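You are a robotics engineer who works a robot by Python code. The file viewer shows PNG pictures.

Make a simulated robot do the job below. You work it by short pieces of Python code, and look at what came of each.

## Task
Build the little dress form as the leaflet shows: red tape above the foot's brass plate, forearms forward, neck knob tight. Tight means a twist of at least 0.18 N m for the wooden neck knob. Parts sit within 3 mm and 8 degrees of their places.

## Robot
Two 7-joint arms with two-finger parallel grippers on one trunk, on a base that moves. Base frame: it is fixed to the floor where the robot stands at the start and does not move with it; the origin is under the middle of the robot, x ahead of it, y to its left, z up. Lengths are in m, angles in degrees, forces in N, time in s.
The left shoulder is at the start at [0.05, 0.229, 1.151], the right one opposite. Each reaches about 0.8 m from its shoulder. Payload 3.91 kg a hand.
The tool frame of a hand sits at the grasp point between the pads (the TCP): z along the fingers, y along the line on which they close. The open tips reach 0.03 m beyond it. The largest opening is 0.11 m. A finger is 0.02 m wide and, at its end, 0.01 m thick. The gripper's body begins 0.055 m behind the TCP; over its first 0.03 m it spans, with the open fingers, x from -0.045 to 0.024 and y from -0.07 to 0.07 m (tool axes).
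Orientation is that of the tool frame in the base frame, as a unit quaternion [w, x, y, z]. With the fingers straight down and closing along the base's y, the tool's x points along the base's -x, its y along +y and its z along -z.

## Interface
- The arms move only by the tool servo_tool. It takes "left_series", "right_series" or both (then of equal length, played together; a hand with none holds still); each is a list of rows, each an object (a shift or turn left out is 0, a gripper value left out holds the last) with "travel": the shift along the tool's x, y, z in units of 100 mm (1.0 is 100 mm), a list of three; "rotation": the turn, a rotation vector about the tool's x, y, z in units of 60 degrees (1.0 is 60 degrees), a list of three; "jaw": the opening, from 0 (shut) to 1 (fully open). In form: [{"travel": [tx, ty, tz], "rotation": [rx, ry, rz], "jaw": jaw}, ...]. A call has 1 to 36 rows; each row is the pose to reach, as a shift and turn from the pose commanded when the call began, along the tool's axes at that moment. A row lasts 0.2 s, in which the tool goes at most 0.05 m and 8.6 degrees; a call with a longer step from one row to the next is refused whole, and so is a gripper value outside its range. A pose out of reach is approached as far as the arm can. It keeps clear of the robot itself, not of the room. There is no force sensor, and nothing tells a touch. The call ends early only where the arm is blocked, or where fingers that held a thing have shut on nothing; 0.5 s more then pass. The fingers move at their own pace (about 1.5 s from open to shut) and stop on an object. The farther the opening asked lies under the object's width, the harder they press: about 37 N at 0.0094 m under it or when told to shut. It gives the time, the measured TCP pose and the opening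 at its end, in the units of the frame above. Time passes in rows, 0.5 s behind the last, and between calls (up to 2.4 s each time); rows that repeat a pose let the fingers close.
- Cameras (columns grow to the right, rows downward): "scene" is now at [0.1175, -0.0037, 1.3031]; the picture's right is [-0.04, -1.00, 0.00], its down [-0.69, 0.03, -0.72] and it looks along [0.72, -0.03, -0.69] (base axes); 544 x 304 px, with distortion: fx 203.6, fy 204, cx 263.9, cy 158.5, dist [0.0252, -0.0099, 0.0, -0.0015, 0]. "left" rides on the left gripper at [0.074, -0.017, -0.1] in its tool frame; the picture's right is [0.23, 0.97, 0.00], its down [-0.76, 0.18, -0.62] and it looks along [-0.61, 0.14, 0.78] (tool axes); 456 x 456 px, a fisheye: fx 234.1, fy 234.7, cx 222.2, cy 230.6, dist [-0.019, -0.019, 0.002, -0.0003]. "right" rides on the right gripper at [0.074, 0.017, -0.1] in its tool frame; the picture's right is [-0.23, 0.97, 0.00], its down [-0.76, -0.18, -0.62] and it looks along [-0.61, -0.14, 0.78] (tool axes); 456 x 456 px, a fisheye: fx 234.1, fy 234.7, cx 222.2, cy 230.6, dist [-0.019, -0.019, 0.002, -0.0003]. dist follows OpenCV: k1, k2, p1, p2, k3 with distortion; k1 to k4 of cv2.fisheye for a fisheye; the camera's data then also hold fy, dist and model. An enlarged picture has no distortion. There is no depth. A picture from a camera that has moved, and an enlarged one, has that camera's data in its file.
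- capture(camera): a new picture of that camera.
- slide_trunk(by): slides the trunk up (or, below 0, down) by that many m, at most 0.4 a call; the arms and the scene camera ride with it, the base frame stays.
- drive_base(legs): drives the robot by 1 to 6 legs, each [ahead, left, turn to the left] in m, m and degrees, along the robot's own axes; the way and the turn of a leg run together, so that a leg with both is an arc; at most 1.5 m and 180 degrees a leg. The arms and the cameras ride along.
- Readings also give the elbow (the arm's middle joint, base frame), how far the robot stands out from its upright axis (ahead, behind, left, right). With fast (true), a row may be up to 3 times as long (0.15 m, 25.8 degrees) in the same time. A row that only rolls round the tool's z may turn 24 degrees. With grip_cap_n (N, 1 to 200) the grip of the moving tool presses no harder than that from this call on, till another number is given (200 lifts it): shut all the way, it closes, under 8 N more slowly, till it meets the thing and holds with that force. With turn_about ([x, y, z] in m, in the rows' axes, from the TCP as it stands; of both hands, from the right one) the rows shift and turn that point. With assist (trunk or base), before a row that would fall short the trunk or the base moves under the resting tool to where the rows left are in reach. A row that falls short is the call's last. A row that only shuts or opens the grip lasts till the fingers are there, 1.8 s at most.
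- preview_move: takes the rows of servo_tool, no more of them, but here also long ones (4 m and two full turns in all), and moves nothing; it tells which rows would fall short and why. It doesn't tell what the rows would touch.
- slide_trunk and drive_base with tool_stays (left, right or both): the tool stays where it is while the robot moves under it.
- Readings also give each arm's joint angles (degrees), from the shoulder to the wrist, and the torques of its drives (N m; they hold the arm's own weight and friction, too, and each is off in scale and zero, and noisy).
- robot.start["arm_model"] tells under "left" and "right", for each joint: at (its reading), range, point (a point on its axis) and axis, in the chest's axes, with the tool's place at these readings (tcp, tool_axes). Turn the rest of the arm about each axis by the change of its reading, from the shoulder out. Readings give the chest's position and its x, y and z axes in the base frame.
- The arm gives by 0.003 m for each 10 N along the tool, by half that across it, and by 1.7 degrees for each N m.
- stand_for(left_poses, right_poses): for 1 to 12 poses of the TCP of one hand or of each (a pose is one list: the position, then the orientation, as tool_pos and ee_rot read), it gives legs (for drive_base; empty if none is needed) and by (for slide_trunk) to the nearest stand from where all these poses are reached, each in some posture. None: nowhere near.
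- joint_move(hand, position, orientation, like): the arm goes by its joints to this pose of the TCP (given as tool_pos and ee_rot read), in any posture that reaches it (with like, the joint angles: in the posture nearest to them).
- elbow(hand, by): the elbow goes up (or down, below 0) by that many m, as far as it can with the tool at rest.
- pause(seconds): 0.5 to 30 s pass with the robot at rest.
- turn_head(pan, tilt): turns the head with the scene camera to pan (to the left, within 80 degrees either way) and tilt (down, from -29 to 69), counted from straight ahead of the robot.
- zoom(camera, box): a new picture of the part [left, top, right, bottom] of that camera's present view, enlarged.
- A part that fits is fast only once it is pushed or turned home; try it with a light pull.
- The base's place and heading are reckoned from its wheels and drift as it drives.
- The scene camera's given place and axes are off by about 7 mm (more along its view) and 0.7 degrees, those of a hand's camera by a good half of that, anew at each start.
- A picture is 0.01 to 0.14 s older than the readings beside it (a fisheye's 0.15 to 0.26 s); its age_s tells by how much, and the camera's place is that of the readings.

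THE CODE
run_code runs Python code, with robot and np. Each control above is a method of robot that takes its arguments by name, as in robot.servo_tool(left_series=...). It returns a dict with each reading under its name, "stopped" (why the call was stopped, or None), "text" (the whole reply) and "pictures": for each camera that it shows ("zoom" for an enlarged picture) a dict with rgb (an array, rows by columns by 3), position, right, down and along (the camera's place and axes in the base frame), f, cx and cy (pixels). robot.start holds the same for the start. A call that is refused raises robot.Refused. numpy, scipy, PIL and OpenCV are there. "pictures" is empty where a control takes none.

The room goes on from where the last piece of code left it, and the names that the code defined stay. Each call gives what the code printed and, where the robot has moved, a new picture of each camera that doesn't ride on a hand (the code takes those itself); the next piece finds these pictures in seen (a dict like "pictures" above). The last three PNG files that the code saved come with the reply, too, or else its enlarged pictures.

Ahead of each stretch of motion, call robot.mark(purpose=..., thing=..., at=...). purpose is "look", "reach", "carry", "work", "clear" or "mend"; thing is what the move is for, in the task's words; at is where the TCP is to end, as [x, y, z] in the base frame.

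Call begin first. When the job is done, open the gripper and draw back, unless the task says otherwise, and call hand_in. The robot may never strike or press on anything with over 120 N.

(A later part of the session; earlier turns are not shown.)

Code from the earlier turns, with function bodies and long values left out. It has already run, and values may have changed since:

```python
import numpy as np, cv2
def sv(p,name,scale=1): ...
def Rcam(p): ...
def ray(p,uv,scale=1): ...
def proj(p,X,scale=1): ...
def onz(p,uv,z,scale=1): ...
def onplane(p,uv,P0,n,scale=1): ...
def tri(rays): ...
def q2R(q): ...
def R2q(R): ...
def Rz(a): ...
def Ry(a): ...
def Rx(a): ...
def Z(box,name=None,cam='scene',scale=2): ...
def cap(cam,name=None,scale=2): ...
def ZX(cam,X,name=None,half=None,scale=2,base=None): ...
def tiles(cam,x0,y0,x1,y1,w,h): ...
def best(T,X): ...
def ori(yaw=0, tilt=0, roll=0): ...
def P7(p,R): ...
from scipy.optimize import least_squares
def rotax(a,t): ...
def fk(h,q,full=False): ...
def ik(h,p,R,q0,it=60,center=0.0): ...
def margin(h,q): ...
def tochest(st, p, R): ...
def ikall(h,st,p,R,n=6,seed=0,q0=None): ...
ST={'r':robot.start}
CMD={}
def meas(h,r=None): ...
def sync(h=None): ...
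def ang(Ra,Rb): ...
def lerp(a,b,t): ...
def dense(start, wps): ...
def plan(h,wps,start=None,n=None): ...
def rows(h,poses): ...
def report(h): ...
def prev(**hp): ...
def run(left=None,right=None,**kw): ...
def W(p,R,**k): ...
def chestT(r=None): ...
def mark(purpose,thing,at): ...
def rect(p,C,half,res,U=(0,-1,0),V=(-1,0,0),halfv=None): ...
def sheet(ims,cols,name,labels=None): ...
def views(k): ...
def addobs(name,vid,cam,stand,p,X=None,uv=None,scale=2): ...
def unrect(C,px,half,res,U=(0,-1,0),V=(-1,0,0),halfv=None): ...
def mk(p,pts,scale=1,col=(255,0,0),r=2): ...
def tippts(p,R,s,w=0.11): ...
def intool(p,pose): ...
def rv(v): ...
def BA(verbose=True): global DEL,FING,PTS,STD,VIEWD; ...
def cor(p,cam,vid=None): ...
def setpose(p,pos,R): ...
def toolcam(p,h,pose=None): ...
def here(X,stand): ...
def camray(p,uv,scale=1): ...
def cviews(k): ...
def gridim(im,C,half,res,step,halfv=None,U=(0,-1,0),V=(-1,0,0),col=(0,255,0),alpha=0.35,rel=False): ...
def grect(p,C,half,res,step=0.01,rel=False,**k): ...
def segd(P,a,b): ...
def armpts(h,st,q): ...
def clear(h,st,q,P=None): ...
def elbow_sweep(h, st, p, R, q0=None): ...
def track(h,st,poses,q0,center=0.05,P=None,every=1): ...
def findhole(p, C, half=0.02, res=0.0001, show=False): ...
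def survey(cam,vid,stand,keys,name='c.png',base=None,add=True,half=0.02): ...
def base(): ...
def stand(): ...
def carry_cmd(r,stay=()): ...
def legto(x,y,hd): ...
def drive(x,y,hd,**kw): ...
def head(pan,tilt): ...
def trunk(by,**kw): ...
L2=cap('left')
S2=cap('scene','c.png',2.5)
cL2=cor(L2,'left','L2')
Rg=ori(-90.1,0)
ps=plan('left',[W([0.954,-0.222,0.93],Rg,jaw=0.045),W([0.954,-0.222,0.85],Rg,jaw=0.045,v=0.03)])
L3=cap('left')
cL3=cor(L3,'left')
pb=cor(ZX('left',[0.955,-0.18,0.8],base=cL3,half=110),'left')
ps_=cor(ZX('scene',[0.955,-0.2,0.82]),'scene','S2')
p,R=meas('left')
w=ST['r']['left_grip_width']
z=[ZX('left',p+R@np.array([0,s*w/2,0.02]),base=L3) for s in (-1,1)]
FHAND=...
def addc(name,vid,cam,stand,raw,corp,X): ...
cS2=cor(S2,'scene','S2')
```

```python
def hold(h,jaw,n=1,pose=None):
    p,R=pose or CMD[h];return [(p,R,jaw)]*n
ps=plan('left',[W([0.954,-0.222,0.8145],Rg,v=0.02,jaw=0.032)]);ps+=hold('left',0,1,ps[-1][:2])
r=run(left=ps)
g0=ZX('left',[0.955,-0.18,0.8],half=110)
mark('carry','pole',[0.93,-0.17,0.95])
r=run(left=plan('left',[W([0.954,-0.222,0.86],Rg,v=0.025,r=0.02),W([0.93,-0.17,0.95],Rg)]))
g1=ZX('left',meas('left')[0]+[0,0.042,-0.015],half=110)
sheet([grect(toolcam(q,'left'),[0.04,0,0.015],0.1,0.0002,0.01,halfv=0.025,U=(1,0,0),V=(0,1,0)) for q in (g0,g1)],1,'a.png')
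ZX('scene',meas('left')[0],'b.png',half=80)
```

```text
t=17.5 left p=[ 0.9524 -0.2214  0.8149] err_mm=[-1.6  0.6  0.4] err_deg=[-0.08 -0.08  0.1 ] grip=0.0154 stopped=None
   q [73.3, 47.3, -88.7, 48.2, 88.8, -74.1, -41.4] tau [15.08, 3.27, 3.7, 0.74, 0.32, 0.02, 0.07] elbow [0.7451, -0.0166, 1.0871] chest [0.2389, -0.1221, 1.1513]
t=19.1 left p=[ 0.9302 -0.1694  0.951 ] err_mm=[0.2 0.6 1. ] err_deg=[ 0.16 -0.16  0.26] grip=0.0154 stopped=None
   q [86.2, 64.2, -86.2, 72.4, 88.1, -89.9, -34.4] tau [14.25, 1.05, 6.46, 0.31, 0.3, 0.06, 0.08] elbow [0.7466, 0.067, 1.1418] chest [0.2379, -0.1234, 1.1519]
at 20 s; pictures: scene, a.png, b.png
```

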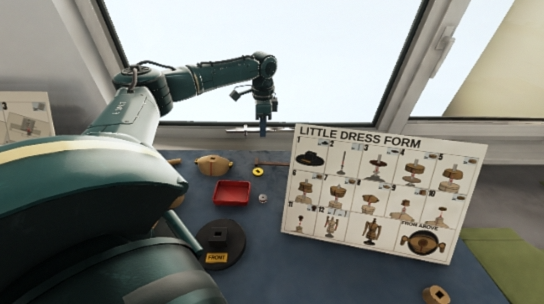

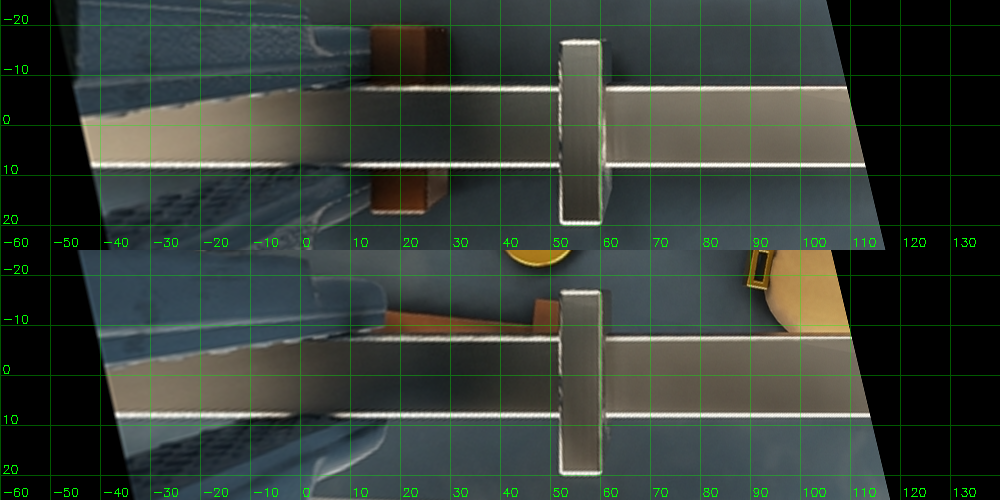

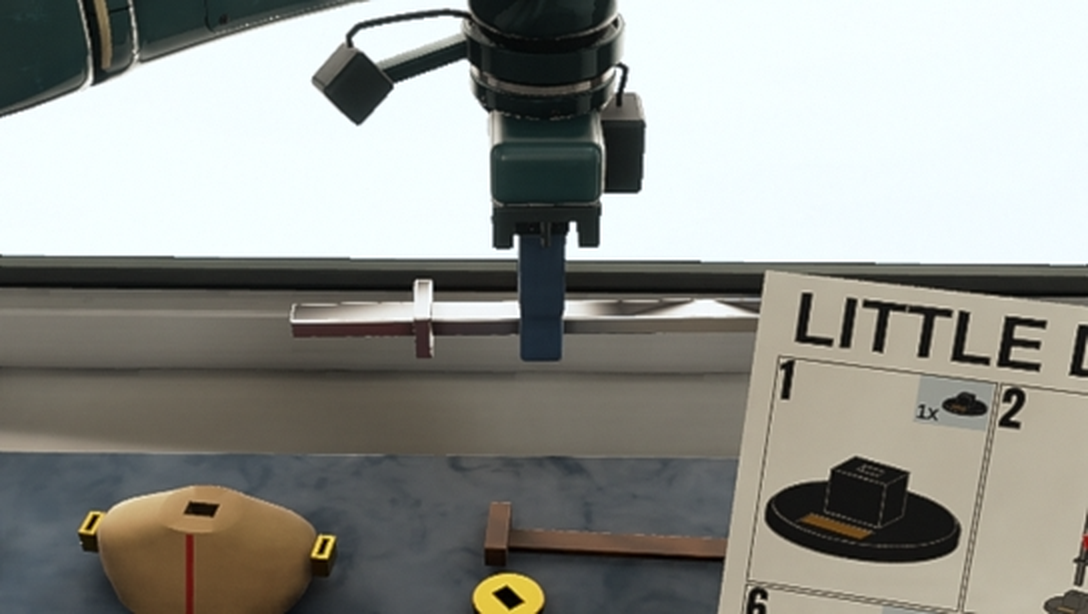

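```python
def headpos(st,pan): return np.array([st[0],st[1],st[3]+0.155])+Rz(st[2])@(np.array([0.03,0,0])+Rz(pan)@[0.09,0,0])
def moved(pose,a,b):
    pc,Rc=tochest(a,*pose);C=Rz(b[2]);return C@pc+np.array([b[0],b[1],b[3]]),C@Rc
def handd(P,p,R,w=0.11):
    L=(P-p)@R
    def bd(lo,hi): return np.linalg.norm(np.maximum(0,np.maximum(np.array(lo)-L,L-np.array(hi))),axis=1).min()
    return min(bd([-.024,-max(.056,w/2+.017),-.11],[.024,max(.056,w/2+.017),-.055]),bd([-.045,-.03,-.12],[0,.03,-.075]),np.linalg.norm(L-[.083,0,-.112],axis=1).min()-0.04)
F=here(PTS['foot'],1);Ri=ori(-2.2,90);print(F)
for st2 in [(0.13,-0.36,10,1.152),(0.1,-0.36,-10,1.152),(0.1,-0.33,-5,1.152),(0.08,-0.36,-20,1.152)]:
    s0=moved(CMD['left'],stand(),st2);tp=F+[-0.02,0.001,0.125]
    ps=plan('left',[W(tp+[0,0,0.07],Ri),W(tp,Ri)],start=s0);print(st2)
    qs=track('left',st2,ps,ST['r']['left_joint angles'],every=5,center=0.02)
    hp=headpos(st2,38-st2[2]);LOS=np.linspace(F,hp,100)[3:]
    print('  view',hp,round(handd(LOS,tp,Ri,0.016),3),clear('left',st2,qs[-1],LOS))
```

```text
[ 0.6226 -0.0469  0.8241]
(0.13, -0.36, 10, 1.152)
0 [0.5461 0.1908 0.9524] [ 86.  65. -85.  75.  89. -87. -33.] err 0.0 0.0 el [0.24 0.17 1.14] clr 0.436
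5 [0.5689 0.0952 0.9794] [ 77.  80. -80. 106.  84. -50.  -5.] err 0.0 0.0 el [0.16 0.18 1.14] clr 0.38
10 [ 0.5925 -0.0035  1.0072] [ 56.  77. -73. 124.   0. -32.  78.] err 0.0 0.0 el [0.16 0.18 1.11] clr 0.302
14 [ 0.6026 -0.0459  0.9491] [ 35.  62. -67. 117. -47. -43. 108.] err 0.0 0.0 el [0.19 0.15 1.02] clr 0.215
  view [ 0.2305 -0.2994  1.307 ] 0.001 {'up': np.float64(0.157), 'fore': np.float64(0.076), 'wr': np.float64(0.026), 'cam': np.float64(0.052)}
(0.1, -0.36, -10, 1.152)
0 [0.678  0.0215 0.9522] [ 86.  66. -85.  75.  89. -87. -33.] err 0.0 0.0 el [0.38 0.1  1.14] clr 0.241
5 [ 0.6501 -0.0034  0.977 ] [ 78.  88. -82. 106.  82. -51.  -7.] err 0.0 0.0 el [0.27 0.16 1.15] clr 0.265
10 [ 0.6213 -0.0292  1.0019] [  81.  100. -100.  127.    5.  -27.   76.] err 0.0 0.0 el [0.21 0.17 1.15] clr 0.27
15 [ 0.6026 -0.0459  0.9491] [  74.   87. -120.  124.  -52.  -63.  131.] err 0.0 0.0 el [0.27 0.16 1.13] clr 0.215
  view [ 0.2005 -0.3098  1.307 ] 0.003 {'up': np.float64(0.098), 'fore': np.float64(0.072), 'wr': np.float64(0.026), 'cam': np.float64(0.05)}
(0.1, -0.33, -5, 1.152)
0 [0.6434 0.0982 0.9523] [ 86.  66. -85.  75.  89. -87. -33.] err 0.0 0.0 el [0.34 0.15 1.14] clr 0.321
5 [0.6283 0.0447 0.9771] [ 78.  84. -81. 106.  82. -52.  -4.] err 0.0 0.0 el [0.25 0.19 1.15] clr 0.313
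10 [ 0.6126 -0.0106  1.0027] [ 70.  91. -88. 127.   5. -32.  77.] err 0.0 0.0 el [0.21 0.2  1.15] clr 0.288
15 [ 0.6026 -0.0459  0.9491] [ 53.  76. -95. 124. -48. -62. 121.] err 0.0 0.0 el [0.27 0.18 1.09] clr 0.215
  view [ 0.2008 -0.2772  1.307 ] 0.0 {'up': np.float64(0.119), 'fore': np.float64(0.065), 'wr': np.float64(0.019), 'cam': np.float64(0.047)}
(0.08, -0.36, -20, 1.152)
0 [ 0.7146 -0.0818  0.9522] [ 86.  66. -85.  75.  88. -87. -33.] err 0.0 0.0 el [0.43 0.05 1.14] clr 0.136
5 [ 0.6733 -0.0685  0.9769] [ 79.  93. -83. 108.  80. -50.  -5.] err 0.0 0.0 el [0.31 0.13 1.15] clr 0.204
10 [ 0.6306 -0.0549  1.0022] [  93.  112. -110.  128.    8.  -26.   68.] err 0.0 0.0 el [0.22 0.15 1.14] clr 0.249
15 [ 0.6026 -0.0459  0.9491] [  97.  103. -143.  125.  -57.  -59.  132.] err 0.0 0.0 el [0.25 0.14 1.13] clr 0.215
  view [ 0.1791 -0.3149  1.307 ] 0.004 {'up': np.float64(0.065), 'fore': np.float64(0.069), 'wr': np.float64(0.025), 'cam': np.float64(0.048)}
at 20 s; pictures: none, as the robot has not moved
```

```python
st2=(0.16,-0.41,15,1.152);tp=F+[-0.02,0.001,0.14]
hp=headpos(st2,45-st2[2]);LOS=np.linspace(F,hp,100)[3:];print(handd(LOS,F+[-0.02,0.001,0.125],Ri,0.016))
mark('carry','pole',tp)
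r=drive(*st2[:3])
head(28,42)
ps=plan('left',[W(tp+[0,0,0.05],Ri,w=6.5),W(tp,Ri,v=0.025)])
qs=track('left',stand(),ps,ST['r']['left_joint angles'],every=3,center=0.02)
pv=prev(left=ps)
S3=cap('scene')
o=survey('scene','S3',2,['foot','B','waist','sh','plate','A','neck'],base=S3,half=0.03)
BA(1)
```

```text
0.007379332018956588
leg [0.007757174827299259, -0.31267728459893523, 62.4] -> [ 0.1571 -0.4127 13.9   ] None
t=22.9 left p=[0.5358 0.1719 0.9497] err_mm=[ 0.6 -0.1 -0.6] err_deg=[0.24 0.03 0.07] grip=0.0153 stopped=None
   q [86.1, 64.1, -86.2, 72.3, 88.1, -89.8, -34.4] tau [14.51, 1.39, 6.32, 0.13, 0.18, 0.03, 0.09] elbow [0.2396, 0.122, 1.1427] chest [0.1623, -0.4129, 1.1523]
t=22.9 right p=[ 0.7192 -0.708   1.2601] err_mm=[-0.8 -1.7  0.1] err_deg=[ 0.09  0.23 -0.18] grip=0.1101 stopped=None
   q [117.5, 66.8, -73.2, 88.1, -91.4, 104.6, -158.8] tau [10.49, -5.16, 2.38, -0.83, -0.26, -0.82, 0.09] elbow [0.4482, -0.8611, 1.2224] chest [0.1623, -0.4129, 1.1523]
head [28.1, 42.0]
0 [0.5371 0.166  0.9521] [ 86.  64. -85.  73.  89. -88. -33.] err 0.0 0.0 el [0.23 0.12 1.14] clr 0.417
3 [0.5497 0.1253 0.964 ] [ 82.  73. -81.  89.  92. -72. -23.] err 0.0 0.0 el [0.19 0.13 1.14] clr 0.396
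6 [0.5629 0.0824 0.9766] [ 77.  79. -80. 103.  89. -51. -11.] err 0.0 0.0 el [0.15 0.13 1.14] clr 0.371
9 [0.5762 0.0395 0.9891] [ 71.  83. -80. 114.  70. -29.  11.] err 0.0 0.0 el [0.13 0.13 1.14] clr 0.34
12 [ 0.5895 -0.0035  1.0017] [ 55.  80. -71. 121.   8. -21.  71.] err 0.0 0.0 el [0.14 0.13 1.12] clr 0.302
15 [ 0.6025 -0.0455  0.9937] [ 33.  69. -57. 121. -41. -33. 106.] err 0.0 0.0 el [0.16 0.11 1.05] clr 0.234
17 [ 0.6026 -0.0459  0.9641] [ 28.  66. -56. 117. -49. -33. 111.] err 0.0 0.0 el [0.16 0.11 1.03] clr 0.221
{'left': 18} every row is in reach
foot [ 0.6277 -0.0564  0.8241] d [ 5.1 -8.4  0. ] yaw -3.2 [16.5 10.5] 0.1 True
B [0.6468 0.1227 0.8122] d [ 6.2 -8.   0. ] yaw 81.5 [16.6 10.5] 0.06 True
waist [0.793  0.1128 0.8258] d [ 5.8 -9.5  0. ] yaw -83.8 [16.4 10.5] 0.09 True
sh [ 0.9212 -0.0034  0.8253] d [  5.6 -10.4   0. ] yaw -10.6 [16.5 10.5] 0.07 True
plate [0.8181 0.2577 0.7914] d [ -3.7 -20.4   0. ] yaw 61.4 [63.  15.8] 2.36 False
A [0.6681 0.4471 0.8142] d [17.9 22.   0. ] yaw -28.8 [19.8 17.5] 1.03 False
neck [ 0.4761 -0.5362  0.8052] d [0. 0. 0.] yaw -90.0 [59.9 59.9] 0.0 False
scene [-0.1 -2.8 -0.3] [-0.94  0.21 -0.61] +- [1.4 1.3 1.2] [0.14 0.12 0.1 ]
left [-0.9  2.6  2.2] [-0.11  0.42  0.2 ] +- [0.4 0.6 0.9] [0.17 0.15 0.11]
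right [ 4.2 -4.1 -4.4] [ 0.31 -0.04  0.16] +- [0.5 0.6 0.9] [0.18 0.16 0.12]
finger [-0.218   0.7976  0.0434] cost 23.21695571545397 max fing 1.1 {0: array([-0.,  0., -0.]), 1: array([0.04, 1.14, 0.41]), 2: array([ 4.75, -8.46, -0.37])}
big []
at 24 s; pictures: scene, c.png
```

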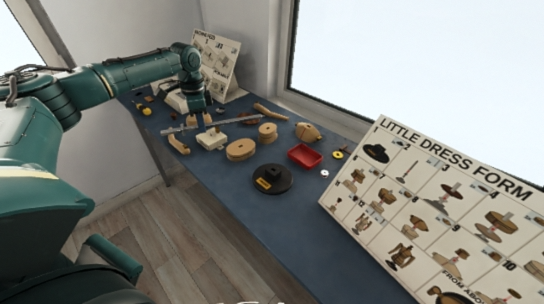

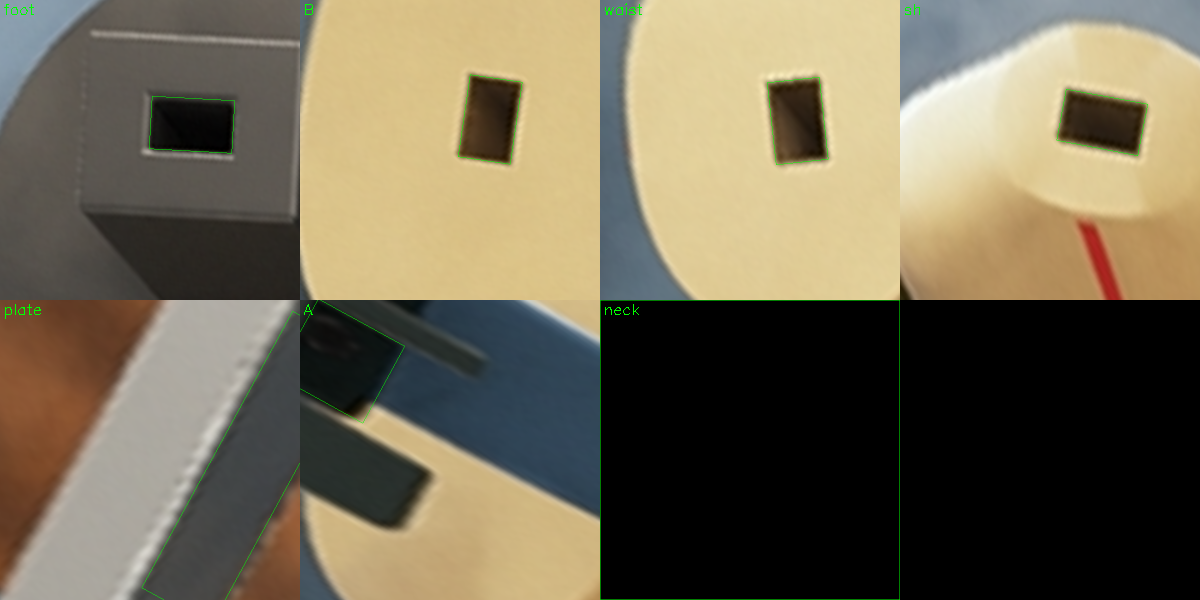

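```python
o=survey('left','L4',2,['A','B','waist','plate','foot'],half=0.03)
PTS['chest']=np.array([0.903,-0.61,0.83])
R3=cap('right');o=survey('right','R3',2,['chest','foot'],half=0.04,base=R3,name='b.png')
BA(2)
F=here(PTS['foot'],2);Ri=ori(-3.1,90);TIP=np.array([0.119,0.0002,0.0205])
tp=F+[0,0,0.011]-Ri@TIP;print(tp)
mark('carry','pole',tp)
r=run(left=plan('left',[W(tp+[0,0,0.055],Ri,w=6.5),W(tp,Ri,v=0.02)]))
S4=cap('scene');zs=ZX('scene',F+[0,0,0.02],'a.png',base=S4)
L5=cap('left');sv(L5['rgb'][::-1,::-1],'b.png',2)
zl=ZX('left',F+[0,0,0.01],base=L5,half=45);sv(zl['rgb'][::-1,::-1],'c.png',2)
```

```text
A [0.6607 0.4185 0.8142] d [2.7 2.1 0. ] yaw 71.4 [16.9 10.8] 0.04 True
B [0.6471 0.1132 0.8123] d [ 0.6 -9.   0. ] yaw 63.9 [65.9  4.8] 1.66 False
waist [0.8122 0.0937 0.8258] d [ 19.2 -19.    0. ] yaw -0.1 [21.7 21.5] 2.08 False
plate [0.8294 0.2669 0.7913] d [ 0.8 -1.4  0. ] yaw -26.9 [66.8 13.8] 1.74 False
foot [ 0.6275 -0.0578  0.8241] d [ 0.1 -1.2  0. ] yaw -89.9 [59.8 57.3] 4.05 False
chest [ 0.9018 -0.6228  0.83  ] d [-2.3 -2.6  0. ] yaw 12.4 [16.7 10.7] 0.04 True
foot [ 0.6274 -0.0565  0.8241] d [0.  0.1 0. ] yaw -90.0 [79.9 79.9] 0.0 False
scene [-0.1 -2.8 -0.3] [-0.92  0.21 -0.59] +- [1.3 1.3 1.2] [0.13 0.12 0.1 ]
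left [-0.8  2.6  2.3] [-0.1  0.4  0.2] +- [0.4 0.6 0.9] [0.17 0.15 0.11]
right [ 4.1 -4.1 -4.4] [ 0.29 -0.04  0.17] +- [0.5 0.6 0.9] [0.17 0.16 0.11]
finger [-0.2231  0.782   0.0479] cost 23.54410945240809 max fing 1.1 {0: array([-0.,  0.,  0.]), 1: array([0.07, 1.16, 0.41]), 2: array([ 5.07, -8.14, -0.42])}
A [0.6504 0.4251 0.8145] [1.3 1.2 1.7]
B [0.6408 0.1309 0.8125] [1.1 1.1 1.4]
bobbin [ 0.7619 -0.168   0.7892] [1.4 1.2 1.6]
chest [ 0.9025 -0.6122  0.828 ] [1.9 3.1 2.5]
foot [ 0.6228 -0.048   0.8242] [1.1 1.  1.3]
fork [0.6332 0.2612 0.809 ] [1.2 1.  1.5]
frFL [ 0.5909 -0.0205  0.7915] [1.1 1.  1.4]
frFR [ 0.5887 -0.0726  0.7914] [1.1 1.  1.4]
frNL [ 0.5688 -0.0195  0.7914] [1.1 1.  1.4]
frNR [ 0.5663 -0.0717  0.7915] [1.1 1.  1.4]
hookF [0.4954 0.2813 0.8149] [1.1 1.  1.5]
neck [ 0.4762 -0.5363  0.8051] [1.5 1.6 2. ]
pcol [ 0.9536 -0.1674  0.8087] [1.6 1.4 2. ]
plate [0.8219 0.2781 0.7917] [1.5 1.2 1.7]
ptip [ 0.9543 -0.1035  0.8011] [1.6 1.3 1.9]
sh [0.9157 0.007  0.8256] [1.5 1.2 1.6]
waist [0.7872 0.1223 0.826 ] [1.3 1.1 1.5]
washer [ 0.8826 -0.1548  0.7871] [1.5 1.3 1.7]
big []
[ 0.6074 -0.0552  0.9542]
t=28.2 left p=[ 0.6051 -0.0559  0.9562] err_mm=[-2.3 -0.7  2. ] err_deg=[0.17 0.24 0.02] grip=0.0153 stopped=None
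   q [30.3, 65.3, -59.9, 117.3, -50.3, -34.0, 111.9] tau [10.75, 7.38, 6.41, 4.83, -0.51, -0.55, 0.05] elbow [0.1663, 0.1094, 1.0313] chest [0.1621, -0.413, 1.1518]
at 28 s; pictures: scene, a.png, b.png, c.png
```

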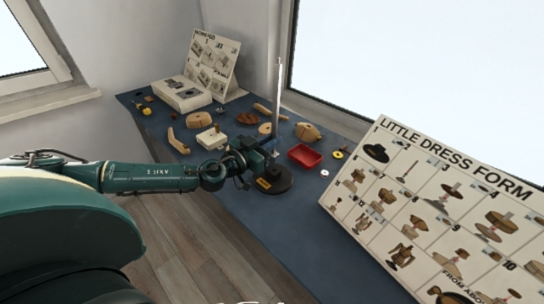

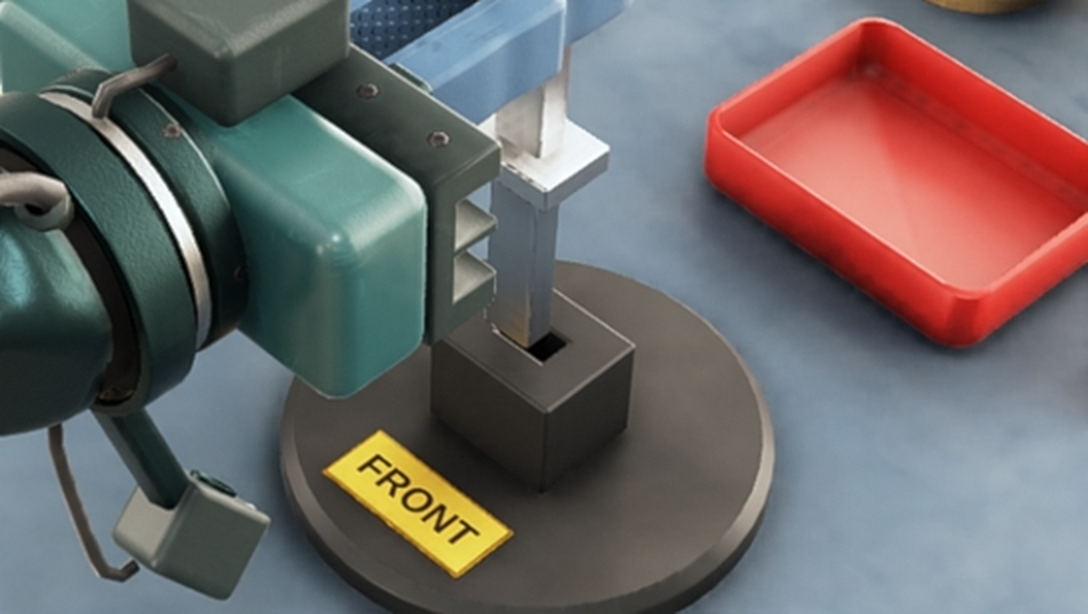

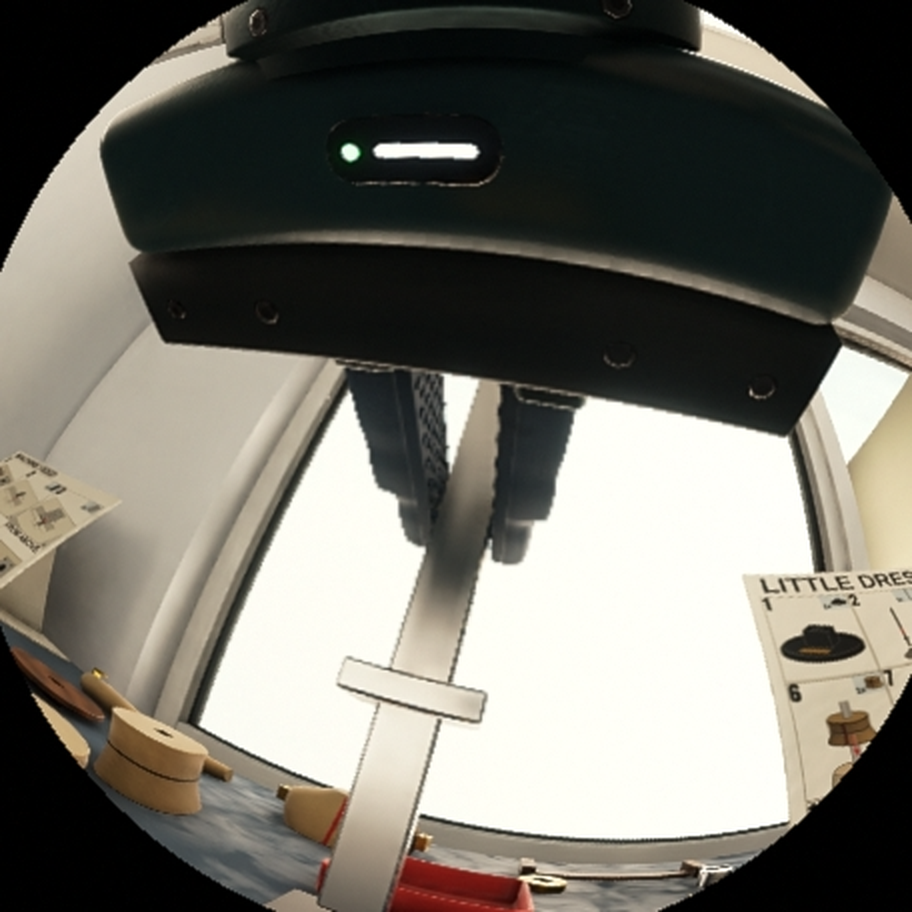

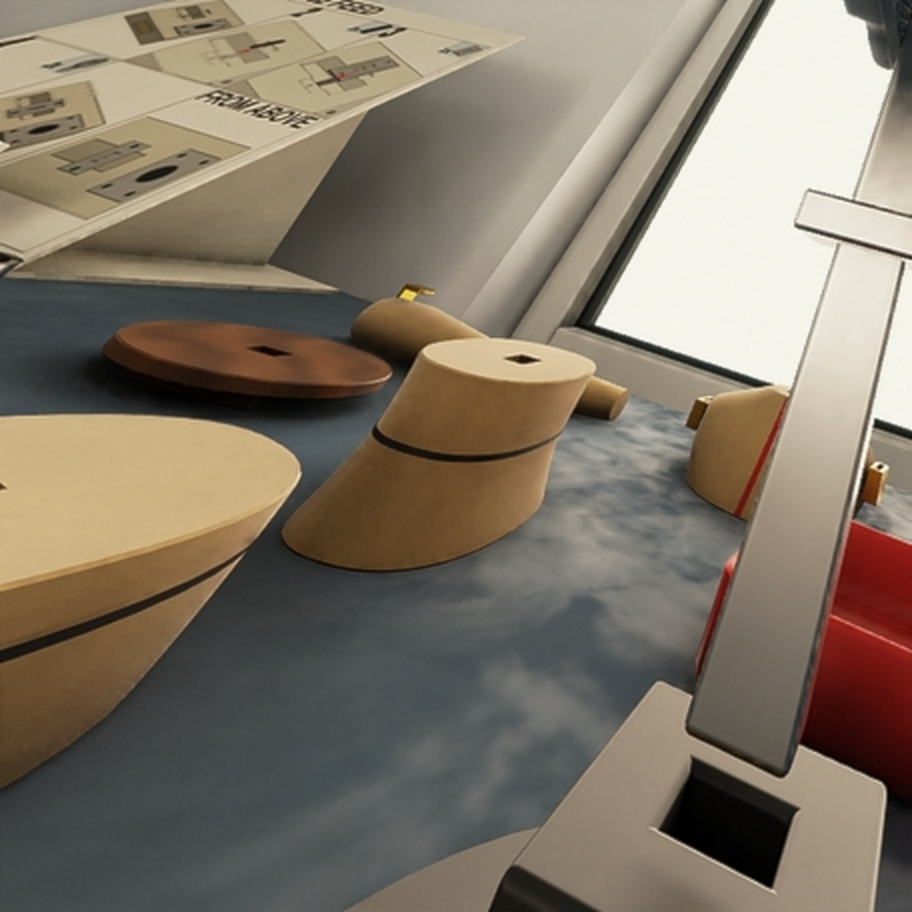

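```python
lib7=r'''
def virt(p,C,half,n=600,halfv=None):
    # pinhole view from the same place, looking at C, z up
    o=p['position'];a=np.array(C)-o;D=np.linalg.norm(a);a/=D;r=np.cross(a,[0,0,1.]);r/=np.linalg.norm(r);d=np.cross(a,r)
    res=2*half/n;im=rect(p,C,half,res,U=r,V=d,halfv=halfv)
    return dict(rgb=im,position=o,right=r,down=d,along=a,f=D/res,cx=im.shape[1]/2,cy=im.shape[0]/2)
def boxedges(c,R,lo,hi):
    P=lambda i,j,k: np.array(c)+R@np.array([(lo,hi)[i][0],(lo,hi)[j][1],(lo,hi)[k][2]]);E=[]
    for a in (0,1):
        for b in (0,1): E+=[(P(0,a,b),P(1,a,b)),(P(a,0,b),P(a,1,b)),(P(a,b,0),P(a,b,1))]
    return E
def draw(p,E,col=(0,255,0),im=None,al=0.6):
    im=np.ascontiguousarray(p['rgb']).astype(np.uint8).copy() if im is None else im;o=im.copy()
    for a,b in E:
        uv=np.clip(proj(p,[a,b]),-3e4,3e4);cv2.line(o,tuple(int(x) for x in np.round(uv[0]*16)),tuple(int(x) for x in np.round(uv[1]*16)),col,1,cv2.LINE_AA,4)
    return cv2.addWeighted(o,al,im,1-al,0)
def shiftcam(p,d): q=dict(p);q['position']=p['position']+np.array(d);return q
'''
open('lib7.py','w').write(lib7); exec(lib7)
czs=cor(zs,'scene','S3');czl=cor(zl,'left')
RF=Rz(-3.1)
Es=boxedges(F,RF,(-.0061,-.0091,0),(.0061,.0091,0))+boxedges(F,RF,(-.018,-.0215,0),(.018,.0215,0))
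p,R=meas('left');tip=p+R@TIP;print(tip-F)
Ep=boxedges(tip,RF,(-.005,-.008,0),(.005,.008,.06))
vs=virt(czs,F+[0,0,0.008],0.027,600,0.035);vl=virt(czl,F+[0,0,0.008],0.027,600,0.035)
sheet([draw(v,Ep,(255,0,0),draw(v,Es)) for v in (vs,vl)],2,'a.png')
sheet([v['rgb'] for v in (vs,vl)],2,'b.png')
zt=cor(ZX('scene',tip+[0,0,0.30],base=S4),'scene','S3');zm=cor(ZX('scene',tip+[0,0,0.19],base=S4),'scene','S3')
Ep2=boxedges(p+R@TIP,R,(-.3225,-.008,-.005),(0,.008,.005))
sheet([draw(virt(q,tip+[0,0,h],0.02,400,0.04),Ep2) for q,h in ((czs,0.04),(zm,0.19),(zt,0.305))],3,'c.png')
```

```text
[-0.0028 -0.0003  0.0129]
at 28 s; pictures: a.png, b.png, c.png
```

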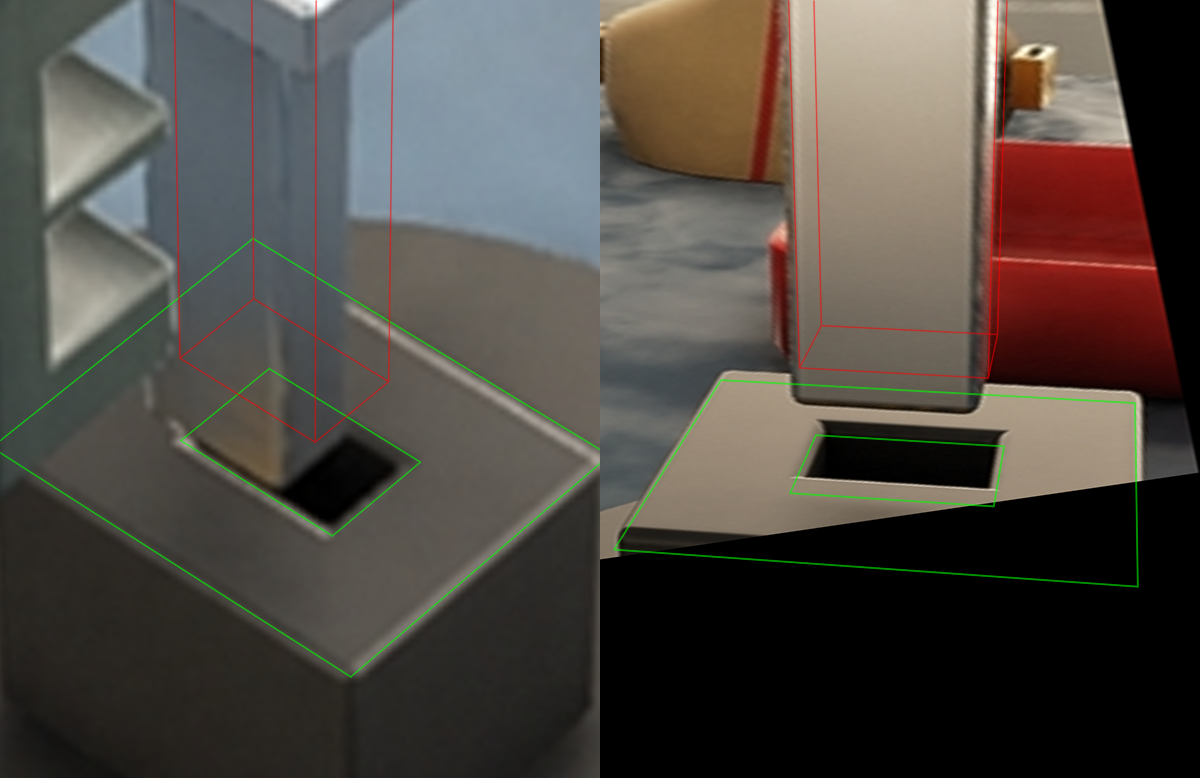

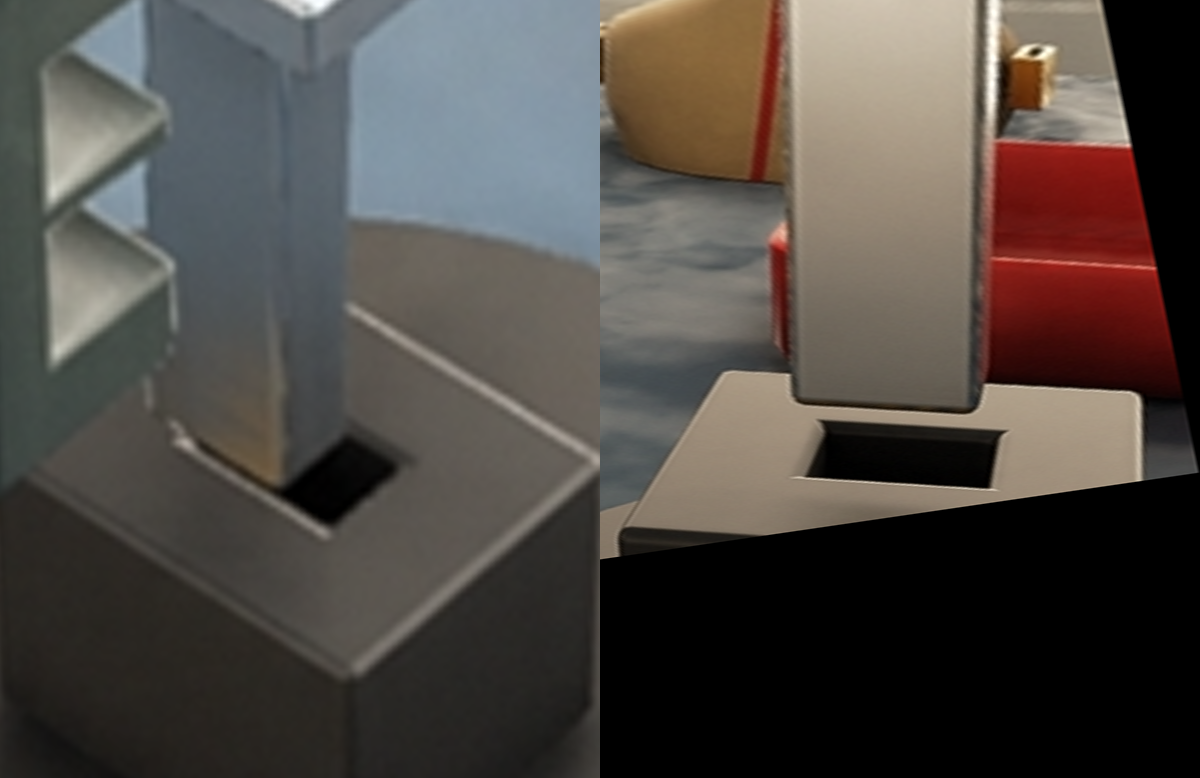

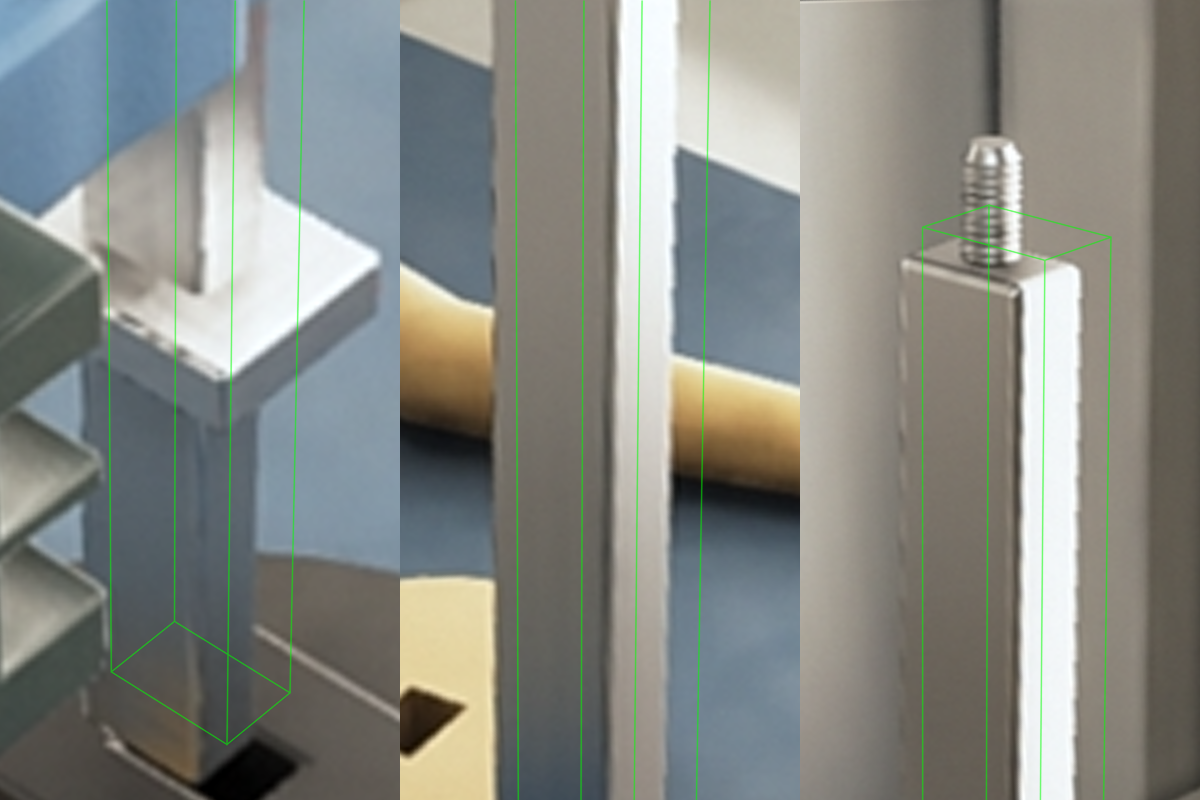

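```python
def relfit(V,fixed,moving,x0):
    # V views; fixed: (view,X,uv); moving: (view,offset,uv); finds the moving origin
    def f(x):
        r=[(proj(shiftcam(V[i],x[3+3*i:6+3*i]),X)[0]-uv) for i,X,uv in fixed]+[(proj(shiftcam(V[i],x[3+3*i:6+3*i]),x[:3]+X)[0]-uv) for i,X,uv in moving]
        return np.r_[np.nan_to_num(np.ravel(r))/1.5,x[3:]/0.003]
    s=least_squares(f,np.r_[x0,np.zeros(3*len(V))],x_scale=1e-3);print('res',s.fun.round(1),'camshift',(s.x[3:]*1e3).round(1),'sd',(np.sqrt(np.diag(np.linalg.inv(s.jac.T@s.jac)))[:3]*1e3).round(2));return s.x[:3]
so=lambda a,b: F+RF@[a*.0061,b*.0091,0];po=lambda a,b: RF@[a*.005,b*.008,0]
X=relfit([vs,vl],[(0,so(-1,1),(176,439)),(0,so(-1,-1),(331,536)),(0,so(1,-1),(418,459)),(1,so(1,1),(216,419)),(1,so(1,-1),(409,431)),(1,so(-1,1),(191,477)),(1,so(-1,-1),(396,490))],
 [(0,po(-1,-1),(278,491)),(0,po(-1,1),(142,np.nan)),(0,po(1,-1),(350,np.nan)),(1,po(-1,1),(193,403)),(1,po(-1,-1),(381,414))],tip)
print((X-F)*1e3)
```

```text
res [ 0.9  0.1 -1.1 -0.9 -0.3  1.1  1.2  0.5 -1.9 -0.2  0.8 -0.3  0.1 -0.3 -0.5 -0.3  0.   0.   0.8  0.  -1.9  0.1  1.7  0.2  0.4  0.2 -0.5 -0.1  0.1 -0.5] camshift [ 1.1  0.6 -1.4 -0.4  0.2 -1.4] sd [0.22 0.11 0.17]
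[-7.2456  0.0971  9.9778]
at 28 s; pictures: none, as the robot has not moved
```

```python
def nudge(h,d,v=0.01,dR=None,about=None,jaw=None,**kw):
    p,R=CMD[h];p2=p+np.array(d);R2=R
    if dR is not None:
        R2=dR@R
        if about is not None: p2=about+dR@(p-about)+np.array(d)
    return run(**{h:plan(h,[W(p2,R2,v=v,jaw=jaw)])},**kw)
d=F+[0,0,0.003]-X
mark('carry','pole',CMD['left'][0]+d)
r=nudge('left',d)
czs=cor(ZX('scene',F+[0,0,0.02],base=S4),'scene','S3');czl=cor(ZX('left',F+[0,0,0.01],half=45),'left')
czs=shiftcam(czs,[.0011,.0006,-.0014])
vs=virt(czs,F+[0,0,0.004],0.018,600,0.02);vl=virt(czl,F+[0,0,0.004],0.018,600,0.02)
Ep=boxedges(F+[0,0,0.003],RF,(-.005,-.008,0),(.005,.008,.06))
sheet([draw(v,Ep,(255,0,0),draw(v,Es)) for v in (vs,vl)]+[v['rgb'] for v in (vs,vl)],2,'a.png');0
```

```text
t=29.0 left p=[ 0.6144 -0.055   0.9478] err_mm=[-0.2  0.3  0.5] err_deg=[ 0.17  0.16 -0.14] grip=0.0153 stopped=None
   q [30.2, 63.4, -59.7, 114.8, -51.6, -33.0, 112.4] tau [10.68, 6.64, 6.74, 4.52, -0.67, -0.49, 0.12] elbow [0.1732, 0.1039, 1.0236] chest [0.1622, -0.413, 1.1518]
at 29 s; pictures: scene, a.png
```

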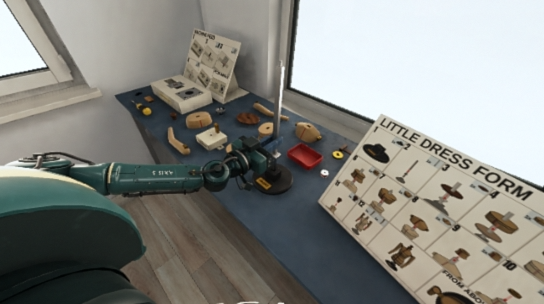

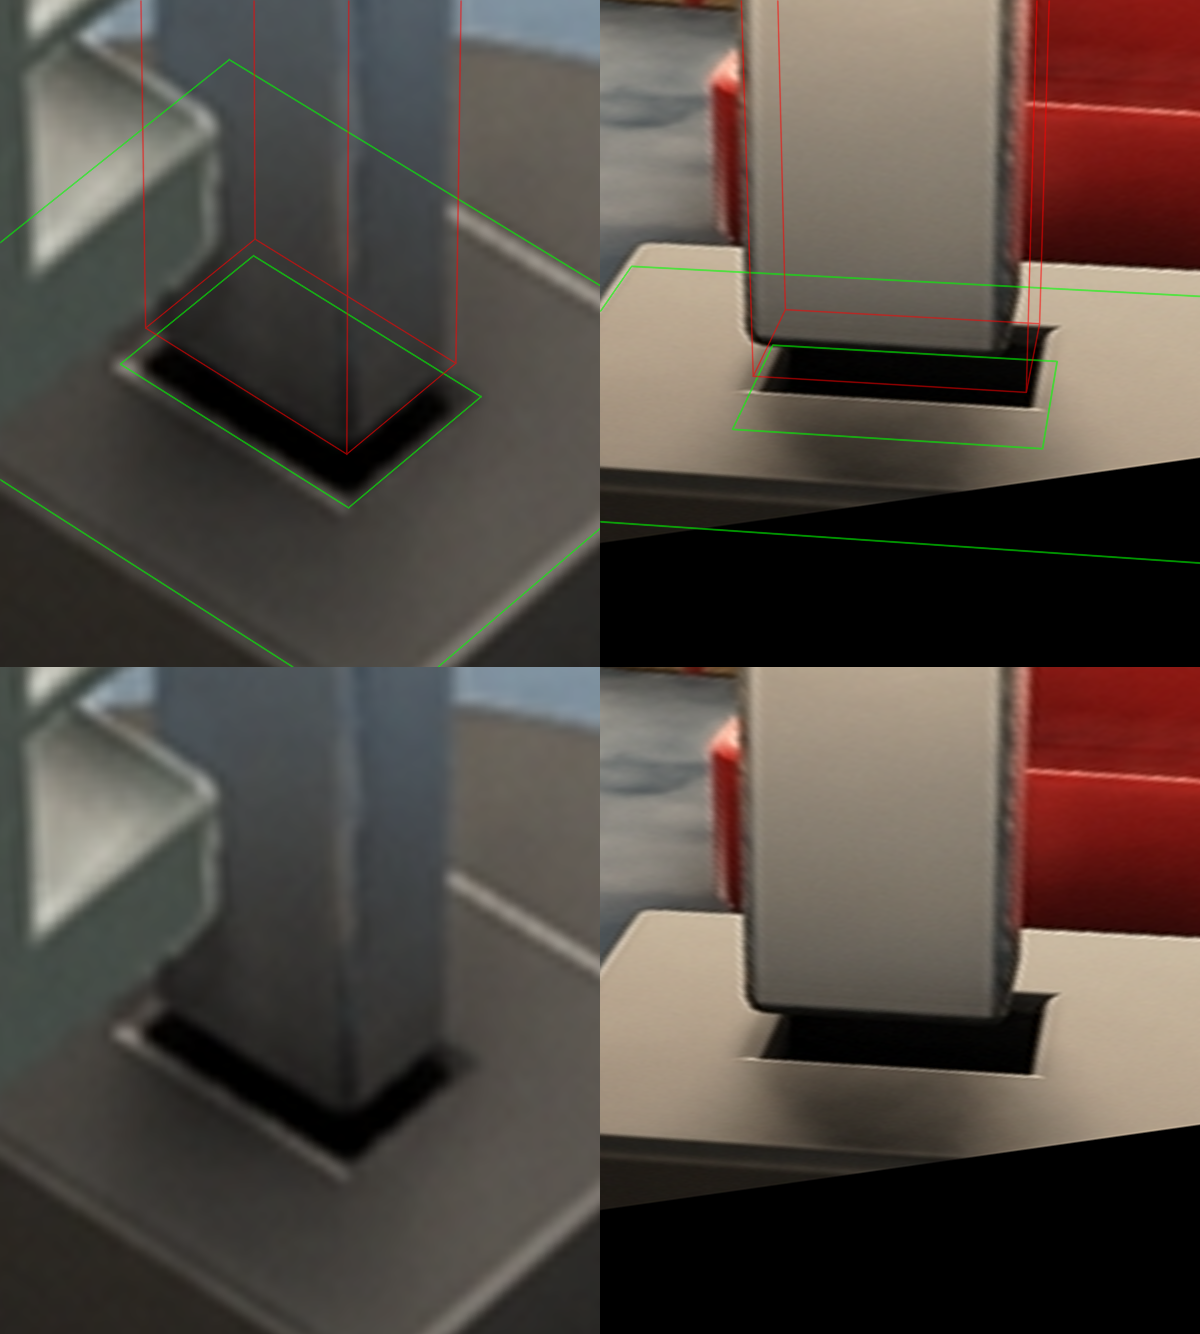

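```python
X=relfit([vs,vl],[(0,so(-1,1),(114,364)),(0,so(-1,-1),(349,511)),(0,so(1,-1),(482,396)),(1,so(1,-1),(459,327)),(1,so(-1,1),(138,391)),(1,so(-1,-1),(444,410))],
 [(0,po(-1,-1),(348,450)),(0,po(-1,1),(149,np.nan)),(0,po(1,-1),(454,np.nan)),(1,po(-1,1),(145,340)),(1,po(-1,-1),(413,356))],F)
print((X-F)*1e3)
p,R=CMD['left'];d=F+[0,0,0.002]-X
mark('carry','pole',p+d-[0,0,0.04])
r=run(left=plan('left',[W(p+d,R,v=0.002,r=0),W(p+d-[0,0,0.008],R,v=0.003)]))
czl=cor(ZX('left',F+[0,0,0.01],half=45),'left');czs=cor(ZX('scene',F+[0,0,0.02],base=S4),'scene','S3')
sheet([virt(q,F+[0,0,0.02],0.04,600,0.05)['rgb'] for q in (czs,czl)],2,'a.png');0
```

```text
res [ 2.9  1.  -1.  -0.7 -0.9  1.5 -0.4 -0.8 -1.1 -0.2  0.  -0.5 -0.5 -1.8 -2.2  0.   1.7  0.   0.9  0.9  0.6  0.5  0.6  0.4 -0.7 -0.6  0.  -0.5] camshift [ 1.8  1.3 -2.1 -1.7  0.  -1.6] sd [0.15 0.08 0.12]
[1.2375 0.8386 2.1933]
t=30.1 left p=[ 0.614  -0.0554  0.941 ] err_mm=[0.6 0.8 1.9] err_deg=[0.17 0.24 0.02] grip=0.0153 stopped=None
   q [29.2, 62.8, -59.6, 114.1, -53.5, -33.1, 113.6] tau [10.06, 6.33, 6.77, 4.21, -0.64, -0.74, 0.09] elbow [0.1721, 0.1068, 1.0168] chest [0.1621, -0.413, 1.1518]
at 30 s; pictures: scene, a.png
```

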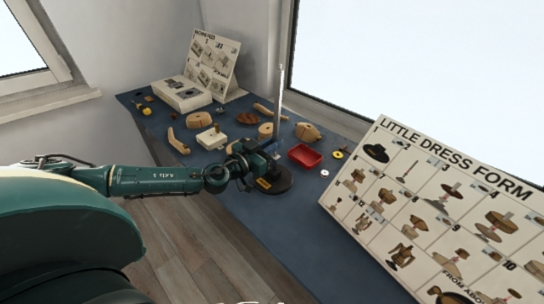

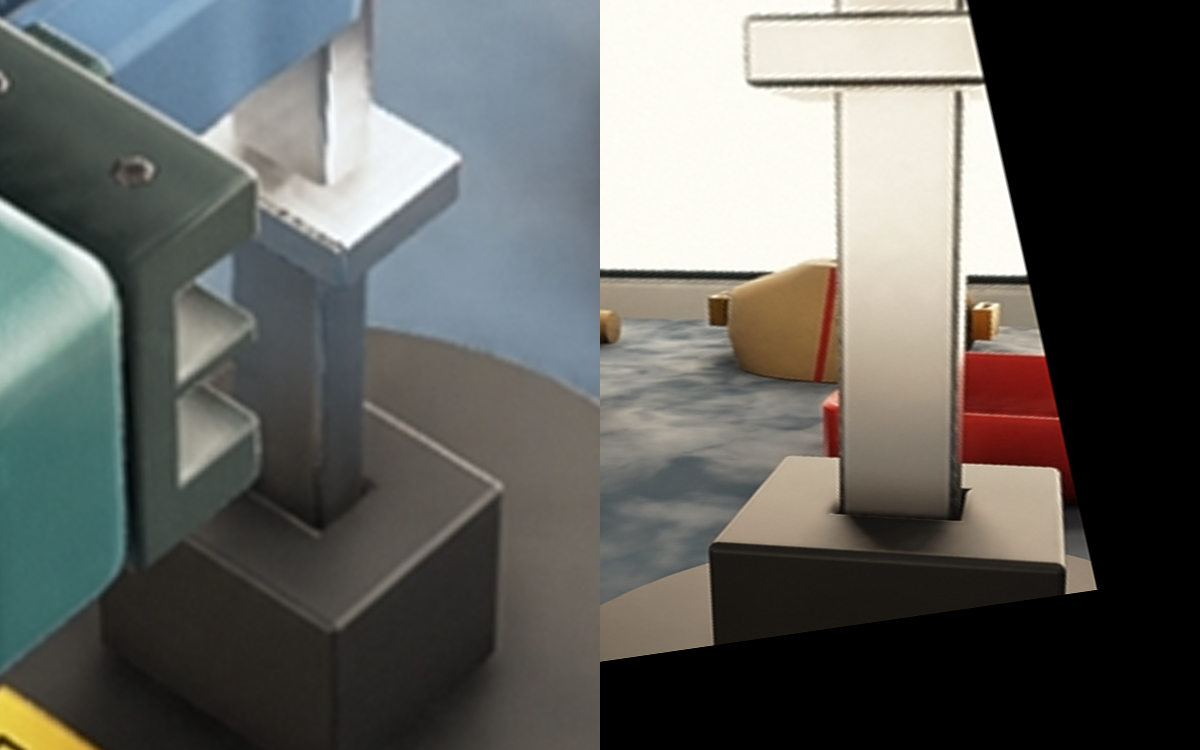

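```python
def wrench(h,r0,r1=None,at=None):
    r1=r1 or ST['r'];q=r1[h+'_joint angles'];p,R,pts,ax=fk(h,q,True);C=chestT(r1)[1]
    if at is not None: p=p+R@np.array(at)
    J=np.vstack([np.cross(ax,p-pts).T,ax.T]);dt=np.array(r1[h+'_joint torques'])-np.array(r0[h+'_joint torques'])
    w=1/np.array([.4,.4,.3,.3,.1,.1,.04])
    A=np.vstack([J.T*w[:,None],np.diag([.01]*3+[3]*3)]);x=np.linalg.lstsq(A,np.r_[-dt*w,np.zeros(6)],rcond=None)[0]
    print('   ext F',(C@x[:3]).round(1),'M',(C@x[3:]).round(2),'dtau',dt.round(2));return C@x[:3],C@x[3:]
rf=ST['r']
mark('work','pole',CMD['left'][0]-[0,0,0.034])
r=nudge('left',[0,0,-0.027],v=0.007);wrench('left',rf,at=TIP)
czl=cor(ZX('left',F+[0,0,0.02],half=45),'left');czs=cor(ZX('scene',F+[0,0,0.02],base=S4),'scene','S3')
sheet([virt(q,F+[0,0,0.02],0.04,600,0.04)['rgb'] for q in (czs,czl)],2,'a.png');0
```

```text
t=31.6 left p=[ 0.6111 -0.0554  0.9133] err_mm=[-2.3  0.8  1.2] err_deg=[ 0.4  -0.01  0.1 ] grip=0.0153 stopped=None
   q [27.0, 60.5, -60.5, 110.3, -61.3, -33.6, 119.1] tau [9.01, 6.15, 5.45, 4.7, -0.29, -0.47, 0.09] elbow [0.1737, 0.0956, 1.0088] chest [0.162, -0.4131, 1.152]
   ext F [3.  1.4 0.2] M [-0.18 -0.16 -0.29] dtau [-1.05 -0.18 -1.32  0.49  0.35  0.27  0.  ]
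at 32 s; pictures: scene, a.png
```

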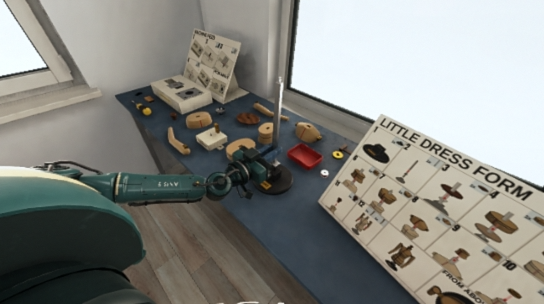

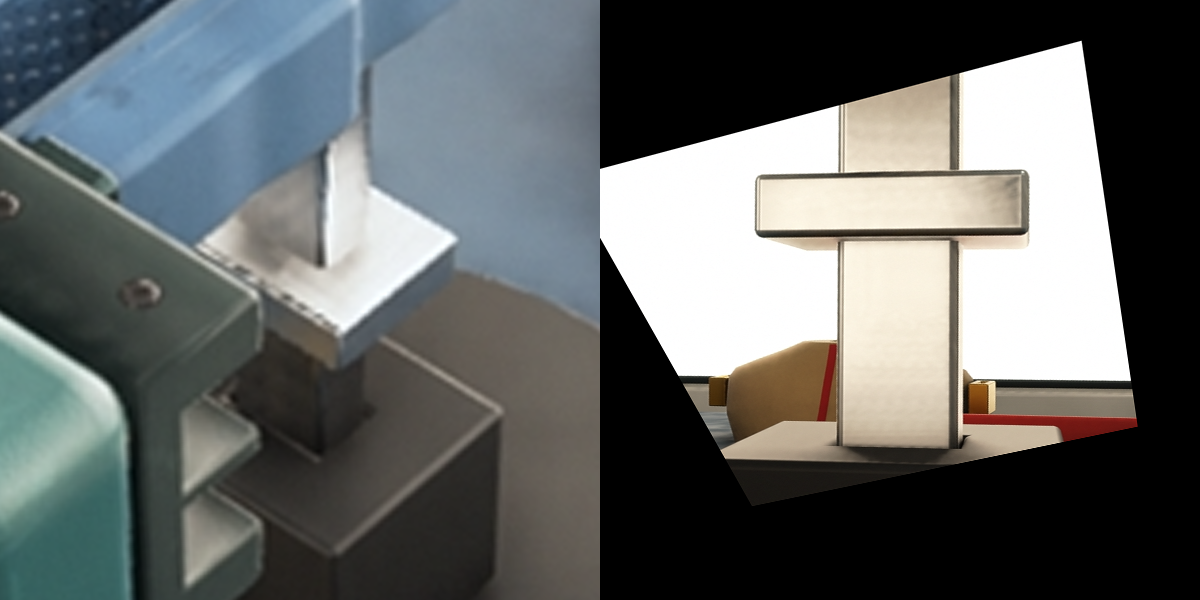

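```python
rf=ST['r']
def polepic():
    p,R=meas('left');q=toolcam(ZX('left',p+R@[0.07,0,0.015],half=55),'left')
    return grect(q,[0.07,0,0.014],0.025,0.0001,0.005,U=(0,-1,0),V=(1,0,0))
a=polepic()
r=nudge('left',[0,0,-0.005],v=0.003);wrench('left',rf,at=TIP)
b=polepic();sheet([a,b],2,'a.png');0
```

```text
t=32.5 left p=[ 0.6125 -0.055   0.9131] err_mm=[-0.9  1.2  6. ] err_deg=[ 0.08 -0.08 -0.06] grip=0.0153 stopped=None
   q [26.9, 60.4, -60.3, 109.9, -61.9, -33.2, 119.8] tau [4.69, 6.2, 2.36, 1.34, 0.38, 0.39, 0.06] elbow [0.1753, 0.0957, 1.0094] chest [0.1596, -0.4126, 1.1519]
   ext F [-3.9 -1.6 11.1] M [0.17 0.18 0.35] dtau [-4.32  0.05 -3.09 -3.36  0.67  0.86 -0.03]
at 32 s; pictures: scene, a.png
```

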